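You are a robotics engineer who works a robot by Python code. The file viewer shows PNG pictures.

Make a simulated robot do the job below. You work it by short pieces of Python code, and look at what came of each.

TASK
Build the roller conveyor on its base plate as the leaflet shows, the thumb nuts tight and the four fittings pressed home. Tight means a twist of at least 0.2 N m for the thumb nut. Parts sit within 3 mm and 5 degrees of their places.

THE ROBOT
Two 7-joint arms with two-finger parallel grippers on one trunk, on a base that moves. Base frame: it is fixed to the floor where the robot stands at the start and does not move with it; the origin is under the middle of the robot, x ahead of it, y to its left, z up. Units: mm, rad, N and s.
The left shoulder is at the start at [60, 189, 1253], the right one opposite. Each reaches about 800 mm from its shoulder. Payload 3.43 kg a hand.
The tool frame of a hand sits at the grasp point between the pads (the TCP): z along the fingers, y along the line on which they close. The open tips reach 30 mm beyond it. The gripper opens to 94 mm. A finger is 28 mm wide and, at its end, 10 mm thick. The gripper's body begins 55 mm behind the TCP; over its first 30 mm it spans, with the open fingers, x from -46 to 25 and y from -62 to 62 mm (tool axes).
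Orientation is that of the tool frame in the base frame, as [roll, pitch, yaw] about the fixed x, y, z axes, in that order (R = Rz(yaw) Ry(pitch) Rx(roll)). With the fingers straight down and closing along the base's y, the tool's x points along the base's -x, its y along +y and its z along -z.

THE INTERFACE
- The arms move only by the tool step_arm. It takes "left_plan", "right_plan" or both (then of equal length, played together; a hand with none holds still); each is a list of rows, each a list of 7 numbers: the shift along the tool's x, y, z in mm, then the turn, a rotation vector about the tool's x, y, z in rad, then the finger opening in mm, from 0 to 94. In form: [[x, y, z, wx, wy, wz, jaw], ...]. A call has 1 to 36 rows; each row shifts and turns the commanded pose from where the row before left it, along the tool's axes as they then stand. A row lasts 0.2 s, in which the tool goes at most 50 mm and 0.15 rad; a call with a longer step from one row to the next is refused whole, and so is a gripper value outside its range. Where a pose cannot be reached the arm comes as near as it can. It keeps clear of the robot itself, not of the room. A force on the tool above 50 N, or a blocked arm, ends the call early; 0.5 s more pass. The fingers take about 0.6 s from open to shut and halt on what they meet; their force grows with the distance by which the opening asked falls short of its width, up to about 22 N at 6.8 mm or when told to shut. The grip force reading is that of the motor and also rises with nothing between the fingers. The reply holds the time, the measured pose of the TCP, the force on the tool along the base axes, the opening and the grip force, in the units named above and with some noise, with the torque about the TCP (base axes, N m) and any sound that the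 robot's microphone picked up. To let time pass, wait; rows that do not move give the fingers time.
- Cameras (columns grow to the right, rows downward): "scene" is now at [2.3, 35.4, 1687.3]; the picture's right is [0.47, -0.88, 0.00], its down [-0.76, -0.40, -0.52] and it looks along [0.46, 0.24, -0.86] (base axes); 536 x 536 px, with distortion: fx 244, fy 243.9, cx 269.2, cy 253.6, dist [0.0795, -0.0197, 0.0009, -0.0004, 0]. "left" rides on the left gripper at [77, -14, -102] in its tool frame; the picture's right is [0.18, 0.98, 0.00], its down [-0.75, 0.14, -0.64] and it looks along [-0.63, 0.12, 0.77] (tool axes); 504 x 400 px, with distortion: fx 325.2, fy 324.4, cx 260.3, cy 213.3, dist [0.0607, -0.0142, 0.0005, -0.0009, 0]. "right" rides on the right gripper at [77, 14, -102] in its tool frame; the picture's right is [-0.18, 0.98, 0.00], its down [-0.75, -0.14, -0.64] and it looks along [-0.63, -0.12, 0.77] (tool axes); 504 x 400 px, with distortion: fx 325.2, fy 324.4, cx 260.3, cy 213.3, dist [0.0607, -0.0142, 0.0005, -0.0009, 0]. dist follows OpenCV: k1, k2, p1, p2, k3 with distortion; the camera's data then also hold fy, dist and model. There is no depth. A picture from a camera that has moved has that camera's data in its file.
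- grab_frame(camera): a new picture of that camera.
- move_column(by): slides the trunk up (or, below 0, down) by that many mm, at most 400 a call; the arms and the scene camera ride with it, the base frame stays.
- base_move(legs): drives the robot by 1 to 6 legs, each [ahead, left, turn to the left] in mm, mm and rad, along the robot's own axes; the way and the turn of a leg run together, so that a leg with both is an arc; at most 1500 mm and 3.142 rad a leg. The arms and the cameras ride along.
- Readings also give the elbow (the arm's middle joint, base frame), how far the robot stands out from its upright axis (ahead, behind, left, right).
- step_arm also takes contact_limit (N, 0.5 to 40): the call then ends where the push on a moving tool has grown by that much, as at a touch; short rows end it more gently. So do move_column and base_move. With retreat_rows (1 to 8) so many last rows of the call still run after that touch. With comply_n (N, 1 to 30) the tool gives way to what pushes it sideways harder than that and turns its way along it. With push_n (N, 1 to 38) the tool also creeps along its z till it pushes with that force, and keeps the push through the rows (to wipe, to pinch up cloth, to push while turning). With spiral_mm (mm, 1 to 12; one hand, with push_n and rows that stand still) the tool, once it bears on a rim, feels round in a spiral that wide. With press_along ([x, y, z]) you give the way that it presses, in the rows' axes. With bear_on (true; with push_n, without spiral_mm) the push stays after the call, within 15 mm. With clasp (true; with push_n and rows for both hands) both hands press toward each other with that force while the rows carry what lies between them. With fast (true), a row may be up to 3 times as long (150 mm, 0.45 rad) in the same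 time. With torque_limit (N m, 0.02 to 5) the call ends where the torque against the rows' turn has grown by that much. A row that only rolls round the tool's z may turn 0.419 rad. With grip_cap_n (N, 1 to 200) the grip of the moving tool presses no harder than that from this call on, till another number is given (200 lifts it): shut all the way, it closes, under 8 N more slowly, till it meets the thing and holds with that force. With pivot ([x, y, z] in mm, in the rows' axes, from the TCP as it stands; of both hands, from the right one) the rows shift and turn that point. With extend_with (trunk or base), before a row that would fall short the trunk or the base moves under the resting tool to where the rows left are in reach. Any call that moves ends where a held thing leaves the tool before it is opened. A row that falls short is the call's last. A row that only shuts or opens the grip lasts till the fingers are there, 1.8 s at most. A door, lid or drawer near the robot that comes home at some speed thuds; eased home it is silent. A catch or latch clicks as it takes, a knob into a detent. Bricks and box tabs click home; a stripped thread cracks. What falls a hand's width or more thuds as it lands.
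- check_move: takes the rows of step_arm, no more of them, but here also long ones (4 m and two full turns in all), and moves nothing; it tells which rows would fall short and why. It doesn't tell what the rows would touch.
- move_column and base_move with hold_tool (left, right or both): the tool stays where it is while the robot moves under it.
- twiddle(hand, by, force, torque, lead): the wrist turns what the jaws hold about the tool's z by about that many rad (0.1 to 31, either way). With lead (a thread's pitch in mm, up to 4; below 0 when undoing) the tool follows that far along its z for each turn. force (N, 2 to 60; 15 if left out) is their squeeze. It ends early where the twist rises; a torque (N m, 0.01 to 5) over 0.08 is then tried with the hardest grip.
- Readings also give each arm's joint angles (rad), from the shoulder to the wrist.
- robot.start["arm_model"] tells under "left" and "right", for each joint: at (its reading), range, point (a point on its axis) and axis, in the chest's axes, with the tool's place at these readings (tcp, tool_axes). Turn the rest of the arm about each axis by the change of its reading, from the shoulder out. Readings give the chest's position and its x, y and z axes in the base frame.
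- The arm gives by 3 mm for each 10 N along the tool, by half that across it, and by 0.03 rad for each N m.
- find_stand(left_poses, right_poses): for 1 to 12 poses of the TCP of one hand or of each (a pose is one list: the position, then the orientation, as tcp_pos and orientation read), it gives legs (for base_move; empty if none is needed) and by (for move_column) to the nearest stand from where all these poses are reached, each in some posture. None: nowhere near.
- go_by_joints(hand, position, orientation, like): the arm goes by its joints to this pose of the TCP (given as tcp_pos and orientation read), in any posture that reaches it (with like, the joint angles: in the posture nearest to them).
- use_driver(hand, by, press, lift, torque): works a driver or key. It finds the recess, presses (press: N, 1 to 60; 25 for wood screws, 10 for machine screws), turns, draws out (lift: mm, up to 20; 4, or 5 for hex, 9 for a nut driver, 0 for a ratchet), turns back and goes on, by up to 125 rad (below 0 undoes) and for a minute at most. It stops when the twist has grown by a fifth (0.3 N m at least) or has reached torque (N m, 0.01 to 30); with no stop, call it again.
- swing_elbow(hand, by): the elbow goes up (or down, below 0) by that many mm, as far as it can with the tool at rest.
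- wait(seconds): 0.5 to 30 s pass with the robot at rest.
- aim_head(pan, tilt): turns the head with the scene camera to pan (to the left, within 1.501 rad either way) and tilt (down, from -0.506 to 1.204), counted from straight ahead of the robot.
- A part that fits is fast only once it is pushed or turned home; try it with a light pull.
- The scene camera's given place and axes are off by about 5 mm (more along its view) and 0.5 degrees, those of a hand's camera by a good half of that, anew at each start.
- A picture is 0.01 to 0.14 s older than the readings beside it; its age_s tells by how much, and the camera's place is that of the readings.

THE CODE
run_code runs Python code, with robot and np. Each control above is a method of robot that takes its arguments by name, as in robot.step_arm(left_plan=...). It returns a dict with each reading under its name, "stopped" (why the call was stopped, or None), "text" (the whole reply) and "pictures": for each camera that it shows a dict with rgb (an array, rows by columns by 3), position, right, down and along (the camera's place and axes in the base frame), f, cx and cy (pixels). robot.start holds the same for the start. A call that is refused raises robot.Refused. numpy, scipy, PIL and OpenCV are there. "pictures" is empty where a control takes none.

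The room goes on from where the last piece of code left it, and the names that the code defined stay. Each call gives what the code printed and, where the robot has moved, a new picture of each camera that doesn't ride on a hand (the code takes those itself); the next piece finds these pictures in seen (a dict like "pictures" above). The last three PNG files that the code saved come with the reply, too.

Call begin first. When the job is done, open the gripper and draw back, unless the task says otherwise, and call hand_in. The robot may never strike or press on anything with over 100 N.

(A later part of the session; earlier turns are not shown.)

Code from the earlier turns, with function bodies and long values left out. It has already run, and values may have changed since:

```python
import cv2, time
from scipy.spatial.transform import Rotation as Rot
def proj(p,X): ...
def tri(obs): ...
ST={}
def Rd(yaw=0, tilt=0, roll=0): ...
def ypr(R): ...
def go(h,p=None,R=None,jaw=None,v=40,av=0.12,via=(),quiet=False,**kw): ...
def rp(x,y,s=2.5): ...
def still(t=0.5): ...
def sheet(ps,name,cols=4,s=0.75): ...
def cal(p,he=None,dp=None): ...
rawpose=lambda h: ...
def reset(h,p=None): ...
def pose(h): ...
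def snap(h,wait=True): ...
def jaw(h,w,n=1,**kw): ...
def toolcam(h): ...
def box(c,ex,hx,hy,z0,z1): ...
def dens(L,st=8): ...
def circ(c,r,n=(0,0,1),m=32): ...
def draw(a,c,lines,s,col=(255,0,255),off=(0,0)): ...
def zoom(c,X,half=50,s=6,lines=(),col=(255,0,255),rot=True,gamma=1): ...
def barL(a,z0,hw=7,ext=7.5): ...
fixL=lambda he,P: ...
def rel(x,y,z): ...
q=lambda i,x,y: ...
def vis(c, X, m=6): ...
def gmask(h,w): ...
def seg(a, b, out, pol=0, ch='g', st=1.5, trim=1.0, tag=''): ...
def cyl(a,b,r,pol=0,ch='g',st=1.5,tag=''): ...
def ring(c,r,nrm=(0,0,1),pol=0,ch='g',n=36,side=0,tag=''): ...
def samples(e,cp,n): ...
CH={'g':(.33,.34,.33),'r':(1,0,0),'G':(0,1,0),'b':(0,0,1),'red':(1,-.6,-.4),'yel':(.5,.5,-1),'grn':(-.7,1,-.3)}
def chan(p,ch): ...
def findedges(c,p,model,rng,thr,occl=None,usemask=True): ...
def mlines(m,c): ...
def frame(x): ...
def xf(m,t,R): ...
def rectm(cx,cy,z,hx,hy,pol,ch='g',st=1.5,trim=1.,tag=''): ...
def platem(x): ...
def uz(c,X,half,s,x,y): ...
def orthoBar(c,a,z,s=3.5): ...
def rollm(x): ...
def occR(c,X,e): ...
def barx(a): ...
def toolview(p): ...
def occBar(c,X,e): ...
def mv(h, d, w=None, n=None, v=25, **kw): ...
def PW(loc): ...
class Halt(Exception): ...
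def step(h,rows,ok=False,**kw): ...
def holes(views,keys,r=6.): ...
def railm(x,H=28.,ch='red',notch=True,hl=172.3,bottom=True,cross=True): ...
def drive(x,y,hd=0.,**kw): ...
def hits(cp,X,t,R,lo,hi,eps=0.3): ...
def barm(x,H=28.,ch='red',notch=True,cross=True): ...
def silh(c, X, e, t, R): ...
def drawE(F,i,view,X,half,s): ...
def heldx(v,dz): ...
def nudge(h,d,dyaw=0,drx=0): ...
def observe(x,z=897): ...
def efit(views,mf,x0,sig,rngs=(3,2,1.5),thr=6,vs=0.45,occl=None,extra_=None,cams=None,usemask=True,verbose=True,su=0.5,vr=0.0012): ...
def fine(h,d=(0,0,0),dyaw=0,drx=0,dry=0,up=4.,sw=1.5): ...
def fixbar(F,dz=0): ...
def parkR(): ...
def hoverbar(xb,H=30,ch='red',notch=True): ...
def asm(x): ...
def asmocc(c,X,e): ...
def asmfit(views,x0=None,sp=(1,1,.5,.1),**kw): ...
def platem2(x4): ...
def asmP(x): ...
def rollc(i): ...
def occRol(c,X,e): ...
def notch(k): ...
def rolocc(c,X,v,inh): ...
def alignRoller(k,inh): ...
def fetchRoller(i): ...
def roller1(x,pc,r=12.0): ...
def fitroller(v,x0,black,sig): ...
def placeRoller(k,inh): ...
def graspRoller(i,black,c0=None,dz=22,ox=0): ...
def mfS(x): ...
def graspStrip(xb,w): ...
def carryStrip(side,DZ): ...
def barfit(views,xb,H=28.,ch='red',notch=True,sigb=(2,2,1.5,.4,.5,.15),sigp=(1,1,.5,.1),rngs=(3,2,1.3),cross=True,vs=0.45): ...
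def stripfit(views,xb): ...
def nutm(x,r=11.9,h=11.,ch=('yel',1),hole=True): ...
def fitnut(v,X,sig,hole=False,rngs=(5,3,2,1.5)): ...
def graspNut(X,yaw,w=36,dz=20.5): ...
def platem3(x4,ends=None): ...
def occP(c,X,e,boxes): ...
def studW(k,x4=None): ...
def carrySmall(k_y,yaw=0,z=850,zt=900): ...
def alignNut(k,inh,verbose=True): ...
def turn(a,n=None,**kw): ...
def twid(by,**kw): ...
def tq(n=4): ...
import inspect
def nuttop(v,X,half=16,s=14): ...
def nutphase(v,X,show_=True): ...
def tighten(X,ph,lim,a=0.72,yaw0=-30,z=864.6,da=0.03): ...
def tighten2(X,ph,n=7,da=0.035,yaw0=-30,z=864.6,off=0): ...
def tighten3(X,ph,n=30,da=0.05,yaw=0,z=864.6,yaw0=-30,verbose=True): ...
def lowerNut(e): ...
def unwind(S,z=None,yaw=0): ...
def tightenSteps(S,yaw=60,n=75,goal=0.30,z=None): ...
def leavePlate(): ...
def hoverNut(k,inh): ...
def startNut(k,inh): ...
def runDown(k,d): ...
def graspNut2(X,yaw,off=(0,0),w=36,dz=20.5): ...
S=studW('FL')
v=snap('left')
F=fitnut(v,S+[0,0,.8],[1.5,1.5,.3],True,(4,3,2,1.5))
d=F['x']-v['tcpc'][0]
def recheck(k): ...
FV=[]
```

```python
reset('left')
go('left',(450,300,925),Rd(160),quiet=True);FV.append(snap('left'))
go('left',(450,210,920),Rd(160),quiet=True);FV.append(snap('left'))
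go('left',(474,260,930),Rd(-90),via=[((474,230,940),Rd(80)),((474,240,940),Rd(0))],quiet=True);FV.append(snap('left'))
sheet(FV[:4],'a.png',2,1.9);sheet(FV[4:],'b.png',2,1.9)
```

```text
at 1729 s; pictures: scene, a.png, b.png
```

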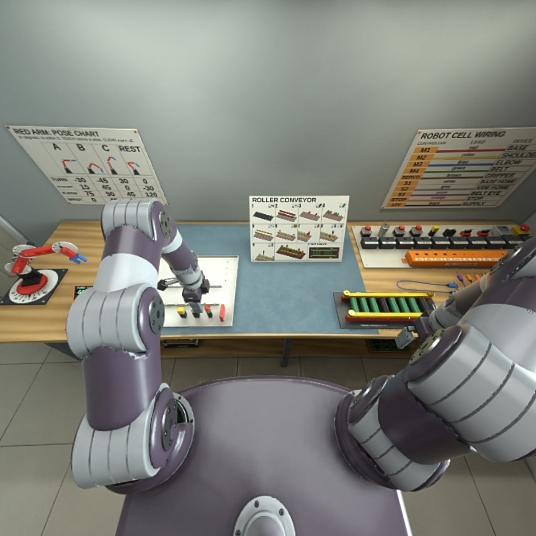

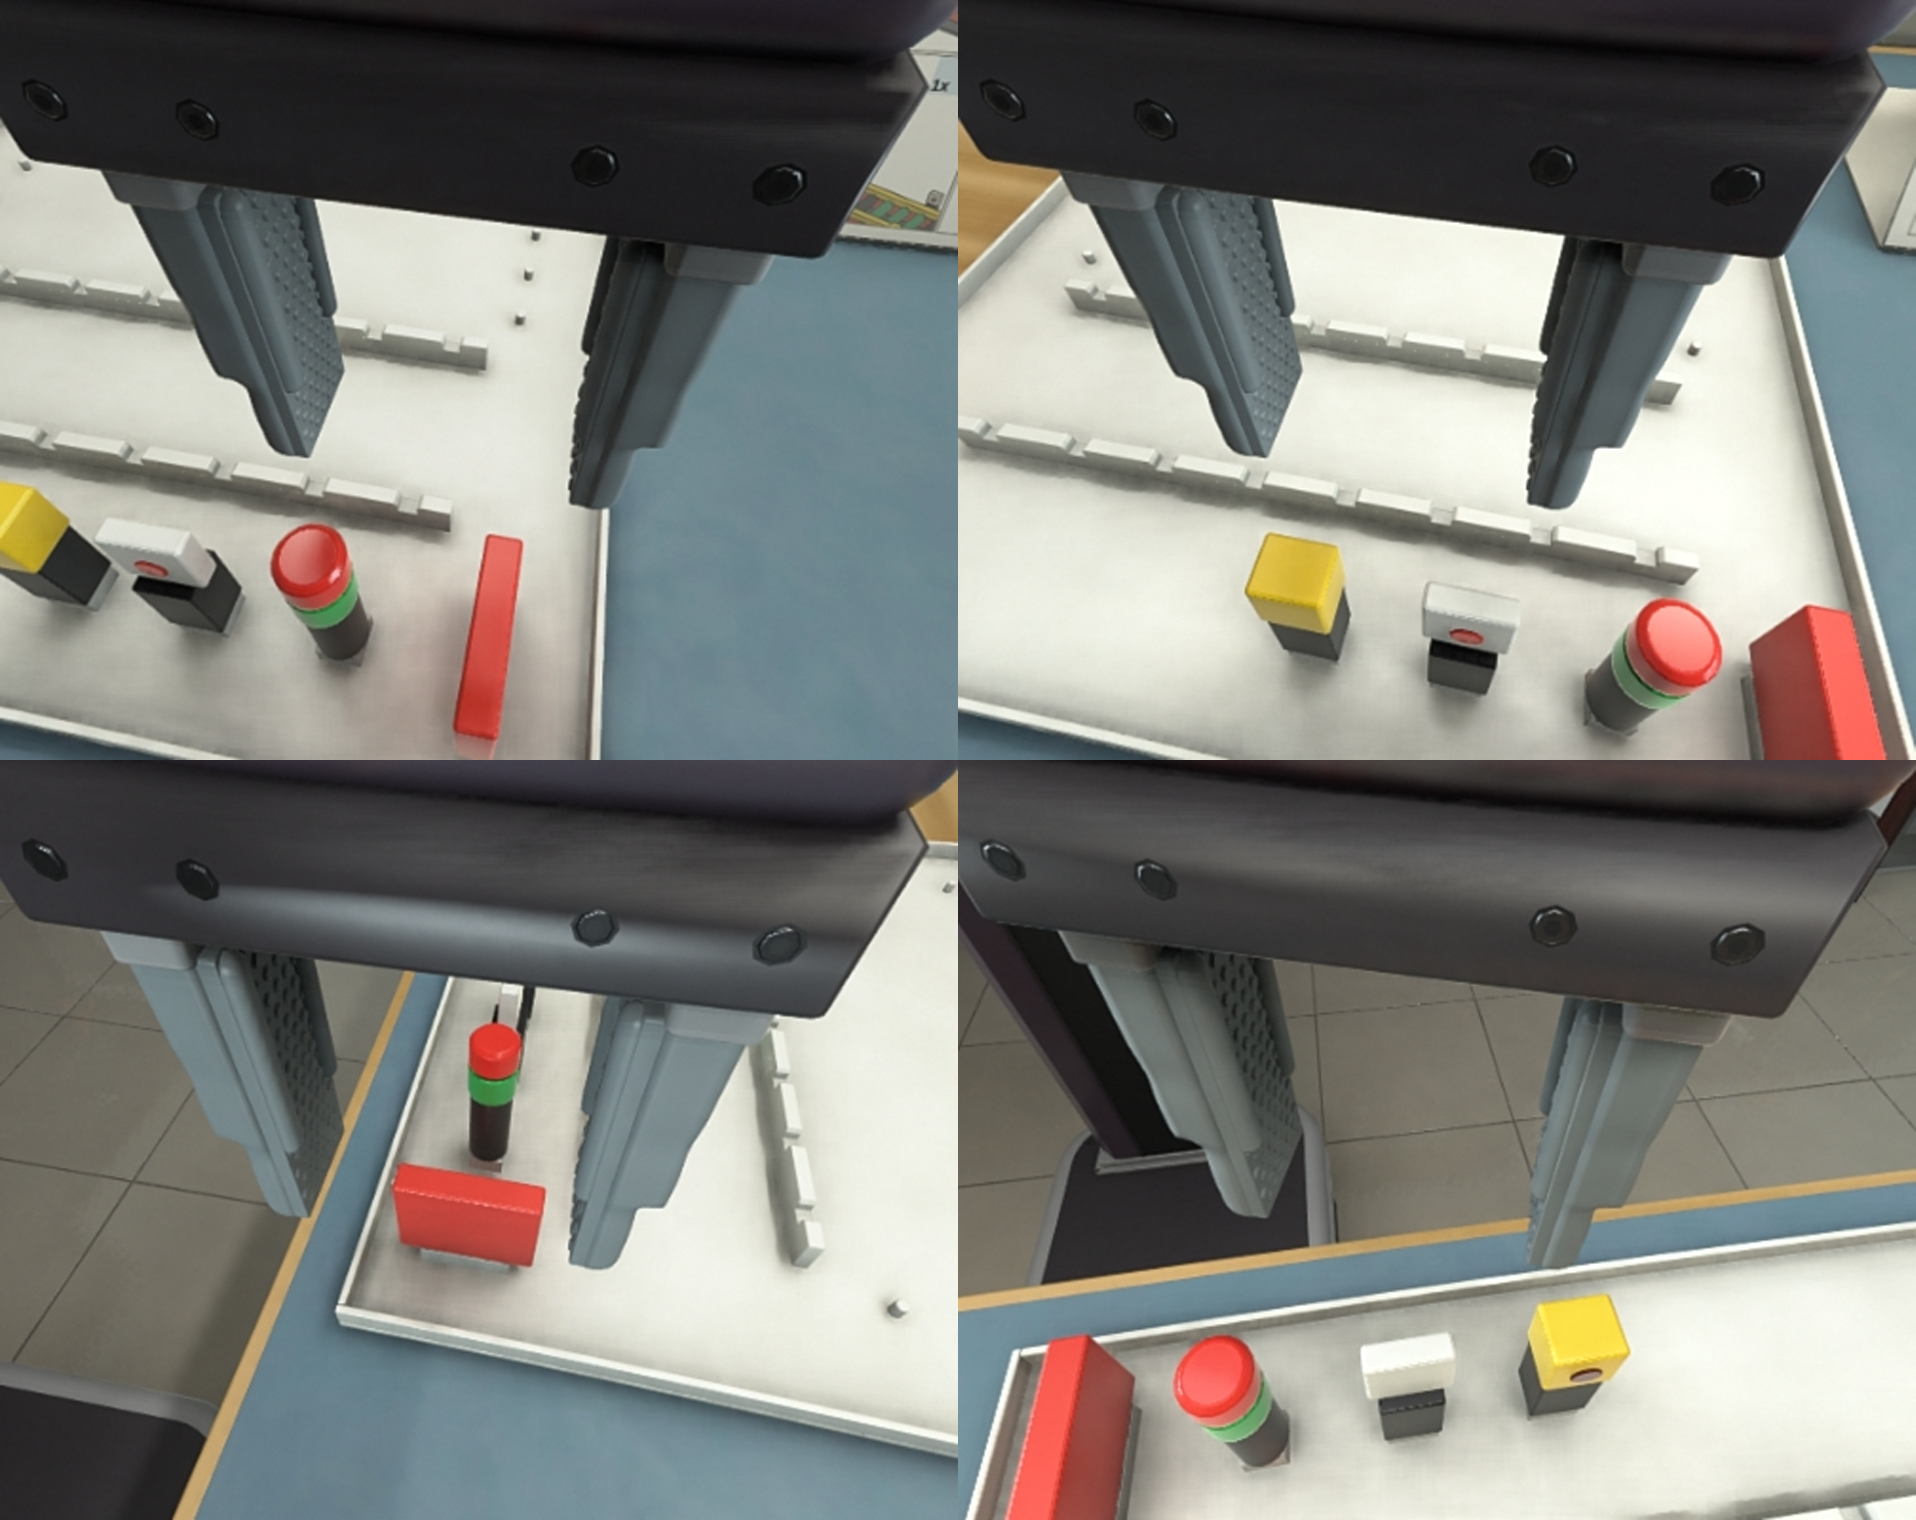

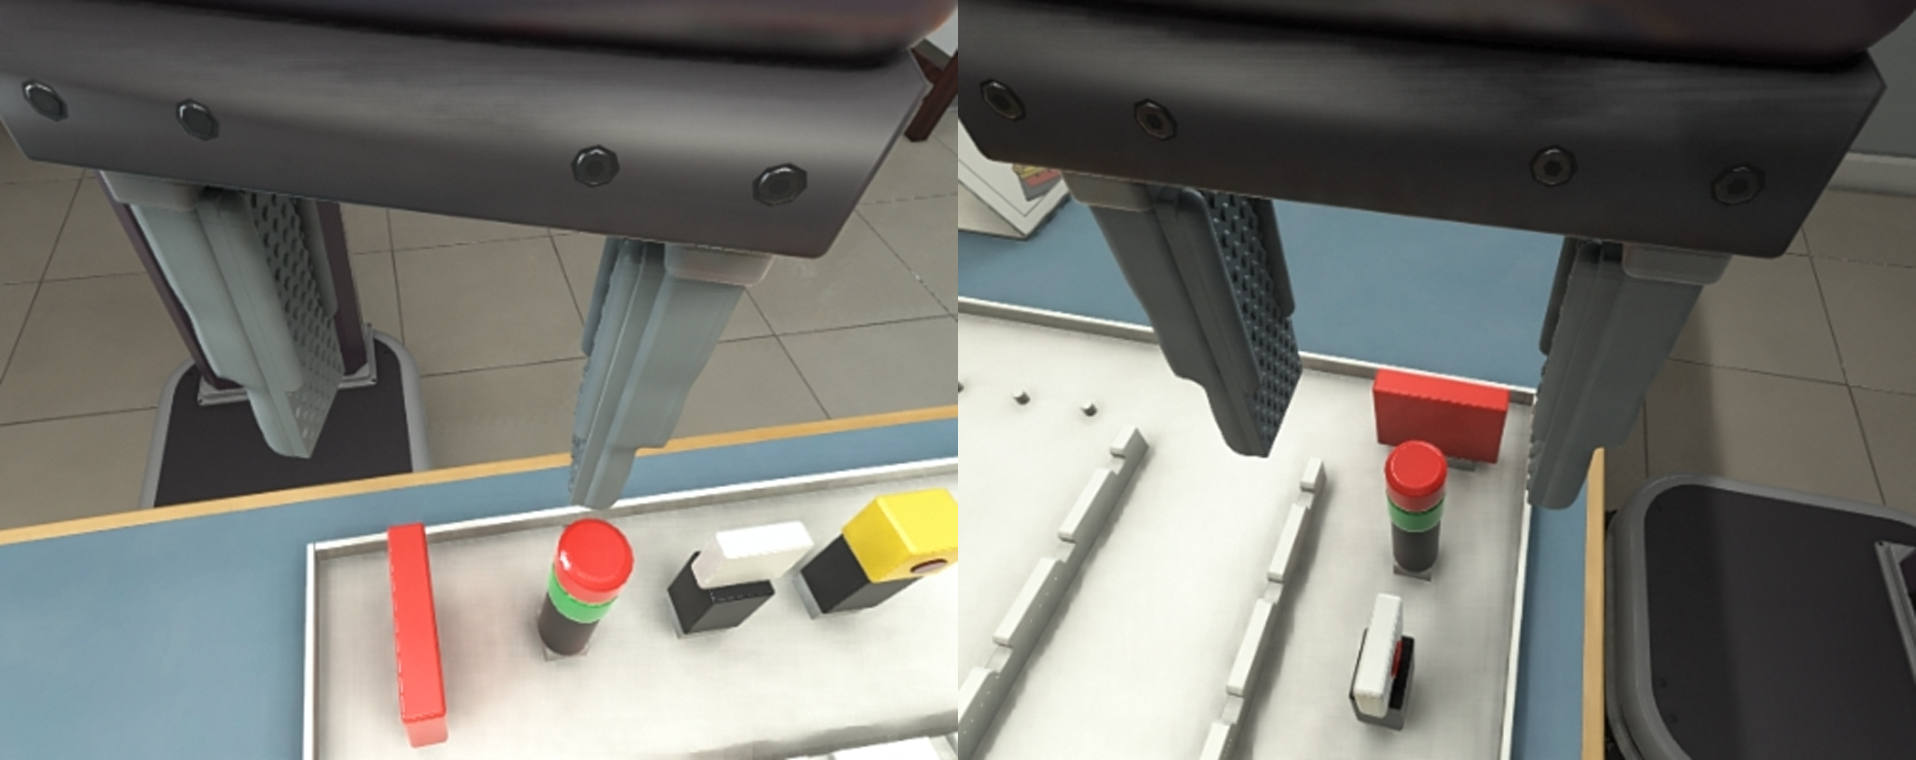

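```python
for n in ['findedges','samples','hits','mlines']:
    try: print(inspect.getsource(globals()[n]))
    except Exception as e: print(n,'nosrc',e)
import dis
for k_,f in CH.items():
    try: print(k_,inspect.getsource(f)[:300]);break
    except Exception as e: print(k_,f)
X=np.array([474,197,812.])
sheet([zoom(cal(v),X,(70,70),4) for v in FV],'a.png',3,1)
```

```text
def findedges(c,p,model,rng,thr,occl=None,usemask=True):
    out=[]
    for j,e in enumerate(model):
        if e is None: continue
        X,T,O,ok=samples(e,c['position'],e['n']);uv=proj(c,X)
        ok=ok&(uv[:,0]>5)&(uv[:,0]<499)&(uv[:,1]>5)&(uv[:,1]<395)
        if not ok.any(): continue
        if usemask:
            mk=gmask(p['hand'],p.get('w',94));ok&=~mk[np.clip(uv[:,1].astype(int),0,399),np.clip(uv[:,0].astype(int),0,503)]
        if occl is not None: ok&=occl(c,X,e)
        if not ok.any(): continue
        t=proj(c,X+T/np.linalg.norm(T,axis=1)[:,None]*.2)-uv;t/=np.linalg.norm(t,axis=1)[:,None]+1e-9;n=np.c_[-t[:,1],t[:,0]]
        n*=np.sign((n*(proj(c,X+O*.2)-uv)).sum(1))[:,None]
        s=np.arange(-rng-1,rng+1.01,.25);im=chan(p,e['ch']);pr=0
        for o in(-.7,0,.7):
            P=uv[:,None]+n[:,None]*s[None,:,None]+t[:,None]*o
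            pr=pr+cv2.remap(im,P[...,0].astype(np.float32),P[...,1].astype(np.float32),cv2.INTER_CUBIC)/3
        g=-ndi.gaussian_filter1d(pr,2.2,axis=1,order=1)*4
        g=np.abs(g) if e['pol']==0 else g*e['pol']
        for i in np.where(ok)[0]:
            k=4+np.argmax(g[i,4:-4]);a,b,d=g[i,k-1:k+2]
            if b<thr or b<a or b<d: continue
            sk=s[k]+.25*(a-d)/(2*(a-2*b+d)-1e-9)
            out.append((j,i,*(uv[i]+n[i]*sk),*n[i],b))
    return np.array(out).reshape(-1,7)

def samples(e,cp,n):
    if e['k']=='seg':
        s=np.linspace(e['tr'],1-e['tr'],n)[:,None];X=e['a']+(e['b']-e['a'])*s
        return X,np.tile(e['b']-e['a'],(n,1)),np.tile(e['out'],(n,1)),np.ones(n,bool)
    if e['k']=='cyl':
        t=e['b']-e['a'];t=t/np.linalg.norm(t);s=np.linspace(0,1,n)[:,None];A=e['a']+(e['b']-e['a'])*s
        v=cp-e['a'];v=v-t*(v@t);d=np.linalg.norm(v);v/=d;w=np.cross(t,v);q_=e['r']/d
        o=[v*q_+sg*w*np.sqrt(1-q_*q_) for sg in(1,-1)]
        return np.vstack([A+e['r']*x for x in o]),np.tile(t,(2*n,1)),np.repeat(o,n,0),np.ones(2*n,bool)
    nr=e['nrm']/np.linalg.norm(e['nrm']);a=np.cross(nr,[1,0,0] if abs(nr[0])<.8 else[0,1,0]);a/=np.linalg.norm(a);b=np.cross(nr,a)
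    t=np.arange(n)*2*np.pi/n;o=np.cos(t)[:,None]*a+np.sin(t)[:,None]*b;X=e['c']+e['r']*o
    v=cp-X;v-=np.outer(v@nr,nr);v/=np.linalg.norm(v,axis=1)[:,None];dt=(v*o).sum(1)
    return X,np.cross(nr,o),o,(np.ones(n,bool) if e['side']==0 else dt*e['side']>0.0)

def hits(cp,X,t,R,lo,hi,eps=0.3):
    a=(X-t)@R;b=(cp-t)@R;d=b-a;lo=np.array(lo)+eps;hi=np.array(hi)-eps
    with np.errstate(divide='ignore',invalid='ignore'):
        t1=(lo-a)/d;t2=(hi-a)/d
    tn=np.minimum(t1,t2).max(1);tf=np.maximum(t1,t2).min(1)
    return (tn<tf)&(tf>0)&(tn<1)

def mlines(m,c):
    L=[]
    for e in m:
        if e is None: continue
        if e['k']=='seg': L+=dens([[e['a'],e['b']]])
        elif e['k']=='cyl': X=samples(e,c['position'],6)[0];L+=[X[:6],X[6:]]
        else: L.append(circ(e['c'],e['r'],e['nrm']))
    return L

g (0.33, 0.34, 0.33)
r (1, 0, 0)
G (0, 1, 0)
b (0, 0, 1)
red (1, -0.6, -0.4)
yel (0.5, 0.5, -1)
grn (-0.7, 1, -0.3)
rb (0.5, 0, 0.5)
at 1729 s; pictures: a.png
```

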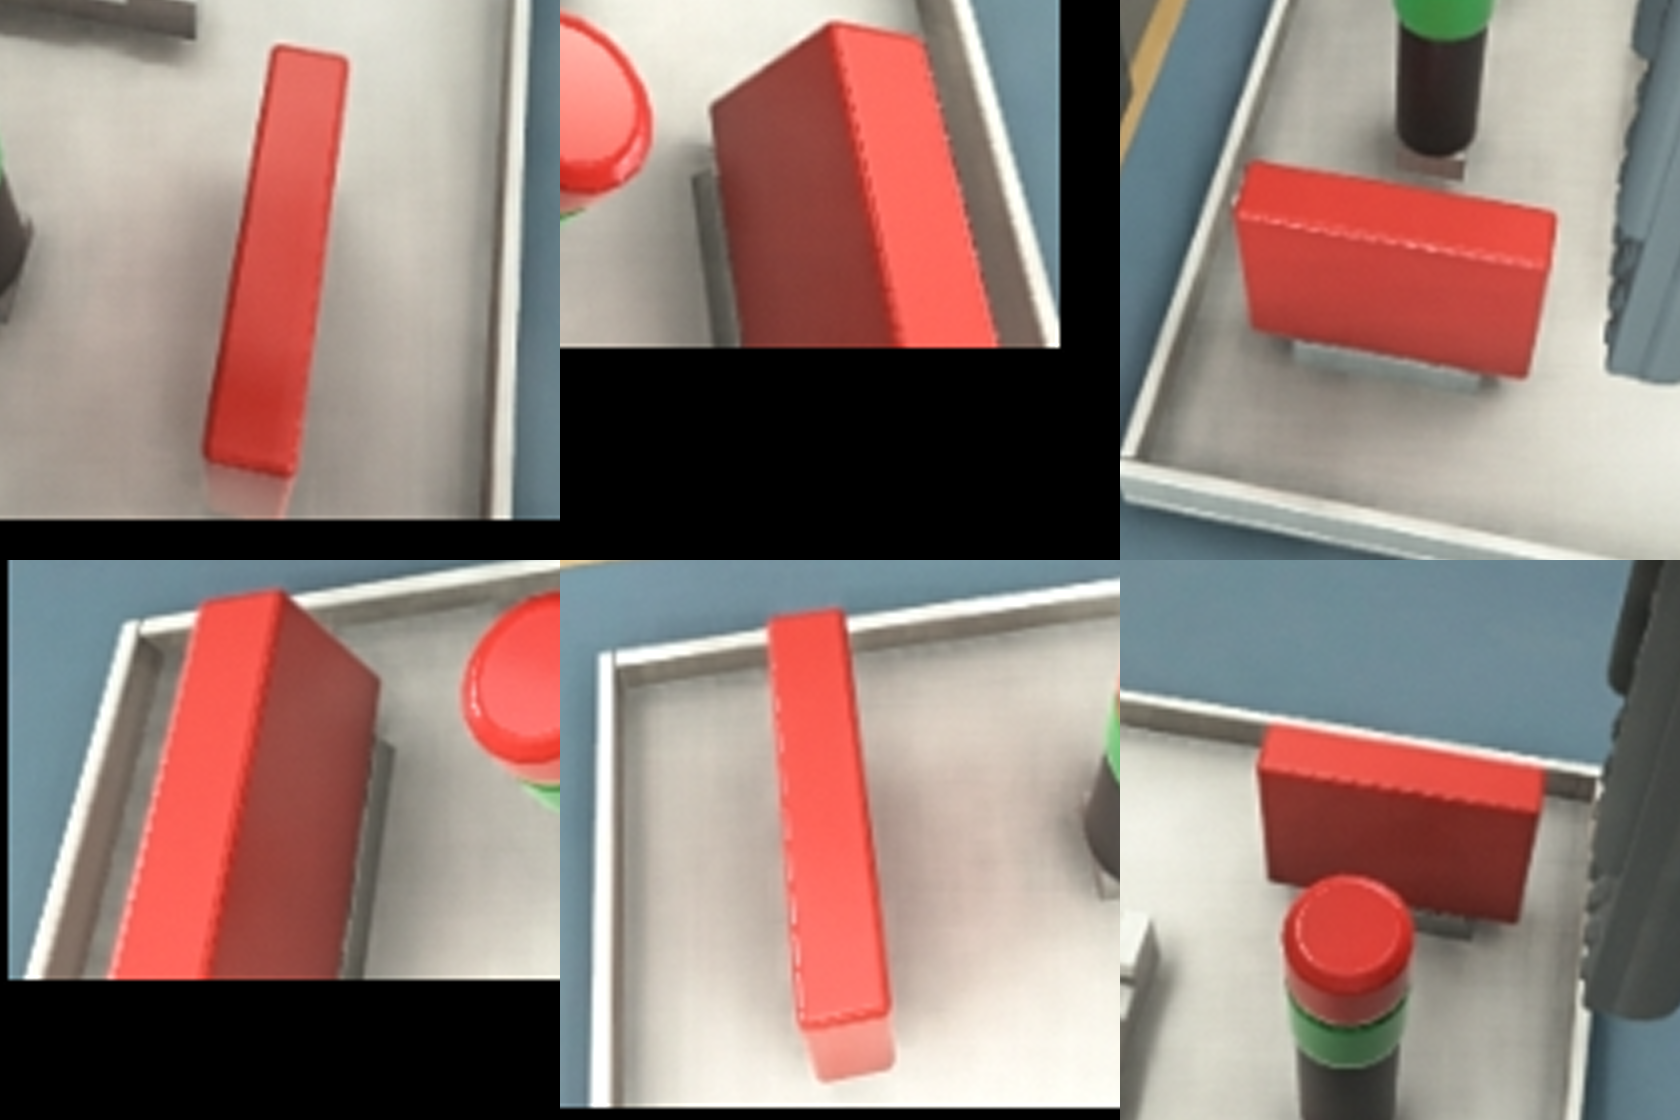

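```python
def boxm(t,R,lo,hi,pol,ch,tag='',ins=0.25,st=1.5,trim=1.5,skip=()):
    lo=np.array(lo,float);hi=np.array(hi,float);m=[];I=np.eye(3)
    for ax in range(3):
        i,j=[a for a in range(3) if a!=ax]
        for si in(-1,1):
            for sj in(-1,1):
                if (j==2 and sj==-1 and 'bot' in skip) or (j==2 and sj==1 and 'top' in skip): continue
                a=np.zeros(3);a[i]=(hi[i]-ins if si>0 else lo[i]+ins);a[j]=(hi[j]-ins if sj>0 else lo[j]+ins);b=a.copy();a[ax]=lo[ax];b[ax]=hi[ax]
                e=seg(t+R@a,t+R@b,R@(si*I[i]+sj*I[j]),pol,ch,st,trim,tag);e['n1']=R@(si*I[i]);e['n2']=R@(sj*I[j]);m.append(e)
    return m
def occB(c,X,e,boxes=()):
    cp=c['position'];ok=np.ones(len(X),bool)
    if 'n1' in e:
        d=cp-X;ok&=((d@e['n1'])>0)!=((d@e['n2'])>0)
    for b in boxes: ok&=~hits(cp,X,*b)
    return ok
def mlinesV(m,c,oc):
    L=[]
    for e in m:
        if e is None: continue
        X,T,O,ok=samples(e,c['position'],max(e['n'],4));ok=ok&oc(c,X,e)
        for i in range(len(X)-1):
            if ok[i] and ok[i+1] and not(e['k']=='cyl' and i==len(X)//2-1): L.append(X[i:i+2])
    return L
def drawV(F,i,X,half,s):
    c=F['cams'][i];a=zoom(c,X,half,s,mlinesV(F['mf'](F['x']),c,F['oc']),rot=False);u=proj(c,np.array(X,float));hx,hy=(half,half) if np.isscalar(half) else half
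    for e in F['E'][i]: cv2.circle(a,(int(round((e[2]-int(u[0]-hx)+.5)*s-.5)),int(round((e[3]-int(u[1]-hy)+.5)*s-.5))),1,(0,255,0),-1)
    return np.ascontiguousarray(a[::-1,::-1])
I3=np.eye(3)
def Rz(d): return Rot.from_euler('z',d,degrees=True).as_matrix()
LAMPB=(np.array([474,247,0.]),I3,(-12,-12,790),(12,12,861))
def stopm0(x): return boxm(np.array(x[:3]),Rz(x[3]),(-x[4],-x[5],-x[6]),(x[4],x[5],0),1,'red')
oc=lambda c,X,e:occB(c,X,e,[LAMPB])
F=efit(FV,stopm0,[474,197,834,0,26.5,5,40],[3,3,3,3,2,2,6],rngs=(8,5,3,2,1.5),occl=oc,thr=6);F['mf']=stopm0;F['oc']=oc;FS=F
sheet([drawV(F,i,X,(70,70),4) for i in range(6)],'a.png',3,1)
```

```text
fit [473.92 196.45 834.16  -0.38  26.78   6.04  40.76] sd [0.2  0.21 0.43 0.07 0.07 0.03 0.19] n [107, 70, 128, 83, 128, 107] mad 0.095 inl 0.94
at 1729 s; pictures: a.png
```

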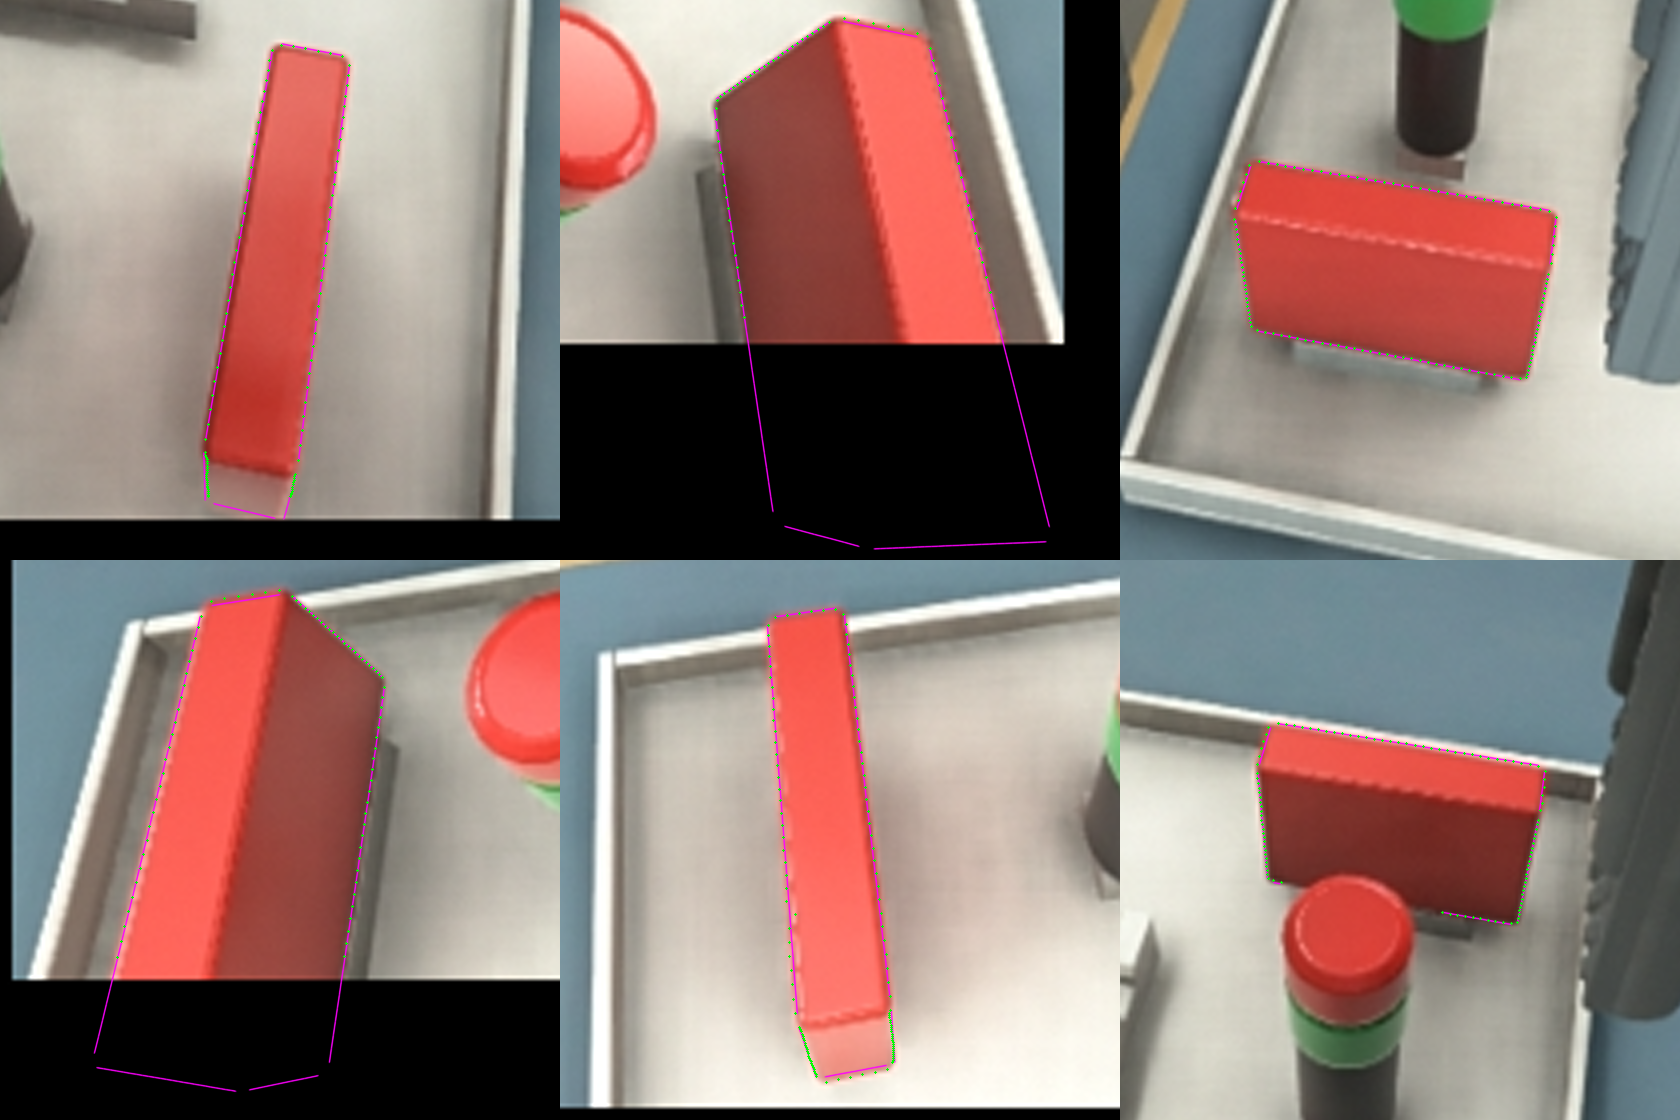

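```python
for p,R in [((480,400,925),Rd(-90)),((500,380,920),Rd(-45)),((530,310,915),Rd(0)),((520,260,920),Rd(40))]:
    go('left',p,R,via=[((p[0],p[1],935),R)],quiet=True,jaw=90);FV.append(snap('left'))
X=np.array([474,322,822.])
sheet([zoom(cal(FV[i]),X,(85,70),4) for i in (0,1,3,4,5,6,7,8,9)],'a.png',3,0.9)
```

```text
at 1738 s; pictures: scene, a.png
```

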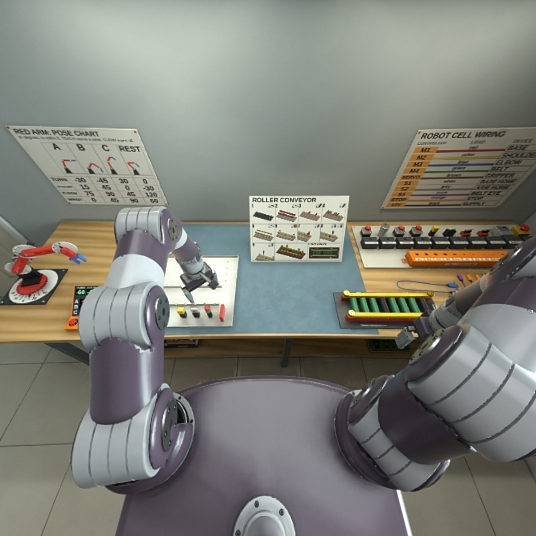

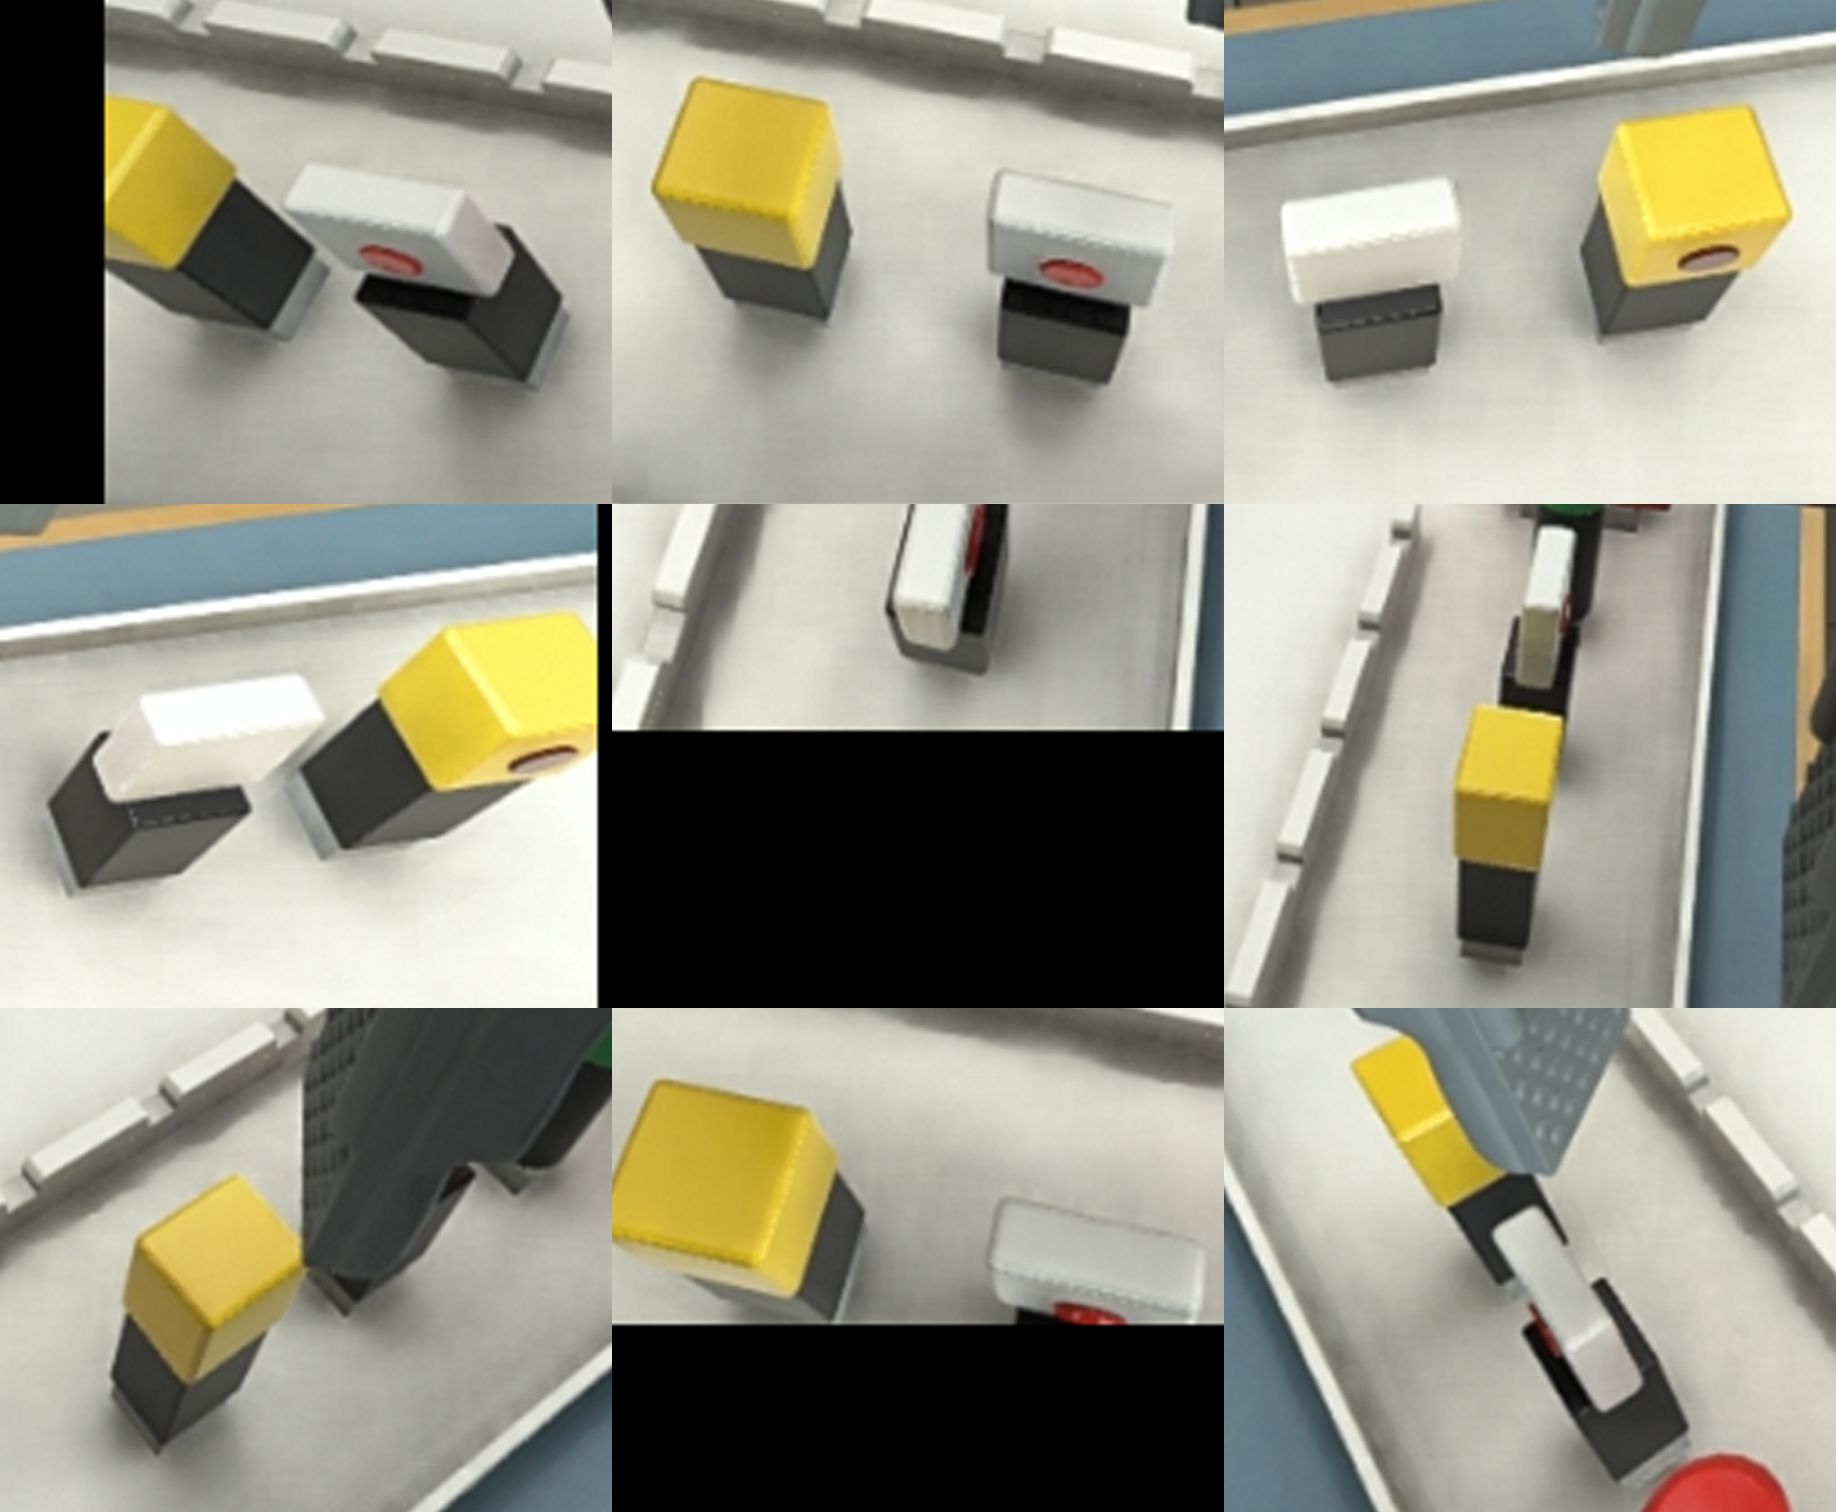

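```python
def sp(x,y,ox,oy): return rp(x-ox,y-oy,1.9)
c1,c3=cal(FV[1]),cal(FV[3])
for nm,A,B in [('sens',[(1268,534),(1339,545),(1321,604),(1246,592)],[(1630,1349),(1556,1360),(1537,1304),(1609,1295)]),('refl',[(1428,581),(1520,596),(1517,622),(1423,607)],[(1454,1356),(1363,1370),(1361,1345),(1450,1333)])]:
    print(nm,[tri([(c1,sp(*a,958,0)),(c3,sp(*b,958,760))])[0].round(1) for a,b in zip(A,B)])
print('lamp',tri([(c1,sp(1679,640,958,0)),(c3,sp(1214,1374,958,760))]))
```

```text
sens [array([482.9, 356.5, 851.7]), array([483.1, 335.4, 853. ]), array([467.1, 335.4, 852.3]), array([466.9, 356.9, 850.5])]
refl [array([478. , 308.8, 853.3]), array([478.3, 284.3, 855.1]), array([471.8, 284.4, 855. ]), array([471.4, 308.9, 852.4])]
lamp (array([474.31, 246.56, 859.4 ]), [array([-1.6, -0.3]), array([-1.4, -0. ])])
at 1738 s; pictures: none, as the robot has not moved
```

```python
def Bx(t,R,lo,hi): return (np.array(t,float),R,lo,hi)
SENB=Bx([474,346.5,0],I3,(-10,-12,785),(10,12,853));REFB=Bx([474,296.5,0],I3,(-9,-13,785),(9,13,855));STOPB=Bx([474,196.5,0],I3,(-27,-6.5,785),(27,6.5,835))
def sensm0(x):
    t=np.array(x[:3]);R=Rz(x[3]);hx,hy,hh,px,py,L=x[4:10]
    m=boxm(t,R,(-hx,-hy,-hh),(hx,hy,0),1,'yel',tag='h',ins=0.4,st=1.2)
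    p=boxm(t,R,(-px,-py,-L),(px,py,-hh),-1,'g',tag='p',ins=0.15,st=1.2,skip=('top',))
    for e in p: e['hb']=(t,R,(-hx-.6,-hy-.6,-hh),(hx+.6,hy+.6,0))
    return m+p
def ocH(boxes):
    def f(c,X,e):
        ok=occB(c,X,e,boxes)
        if 'hb' in e: ok&=~hits(c['position'],X,*e['hb'])
        return ok
    return f
Vs=[FV[i] for i in (0,1,3,4,6,7,8)]
oc=ocH([REFB,LAMPB]);F=efit(Vs,sensm0,[474.5,346.3,852,0,9,11,22,8,10,58],[2,2,2,2,2,2,4,2,2,3],rngs=(6,4,3,2,1.5),occl=oc,thr=6);F['mf']=sensm0;F['oc']=oc;FSe=F
sheet([drawV(F,i,[474,346,822],(55,55),4) for i in range(7)],'a.png',4,1)
def reflm0(x):
    t=np.array(x[:3]);R=Rz(x[3]);hx,hy,hh,px,py,L=x[4:10]
    m=boxm(t,R,(-hx,-hy,-hh),(hx,hy,0),0,'g',tag='h',ins=0.4,st=1.2)
    p=boxm(t,R,(-px,-py,-L),(px,py,-hh),-1,'g',tag='p',ins=0.15,st=1.2)
    for e in p: e['hb']=(t,R,(-hx-.6,-hy-.6,-hh),(hx+.6,hy+.6,0))
    return m+p
Vs=[FV[i] for i in (0,1,3,4,5,6,9)]
oc=ocH([SENB,LAMPB]);F=efit(Vs,reflm0,[474.5,296.5,854,0,4,12.5,24,8,10,60],[2,2,2,2,2,2,4,2,2,3],rngs=(6,4,3,2,1.5),occl=oc,thr=5);F['mf']=reflm0;F['oc']=oc;FRe=F
sheet([drawV(F,i,[474,296,822],(55,55),4) for i in range(7)],'b.png',4,1)
```

```text
fit [475.05 346.17 852.11  -0.45   8.95  10.79  24.88   7.85   9.68  58.58] sd [0.18 0.2  0.35 0.13 0.03 0.04 0.16 0.03 0.05 0.2 ] n [82, 153, 155, 116, 137, 143, 134] mad 0.097 inl 0.97
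fit [474.64 296.53 853.01  -0.17   4.17  13.01  25.33   7.86   9.8   59.49] sd [0.18 0.2  0.38 0.11 0.02 0.05 0.18 0.03 0.03 0.23] n [158, 147, 150, 153, 151, 127, 173] mad 0.167 inl 0.89
at 1738 s; pictures: a.png, b.png
```

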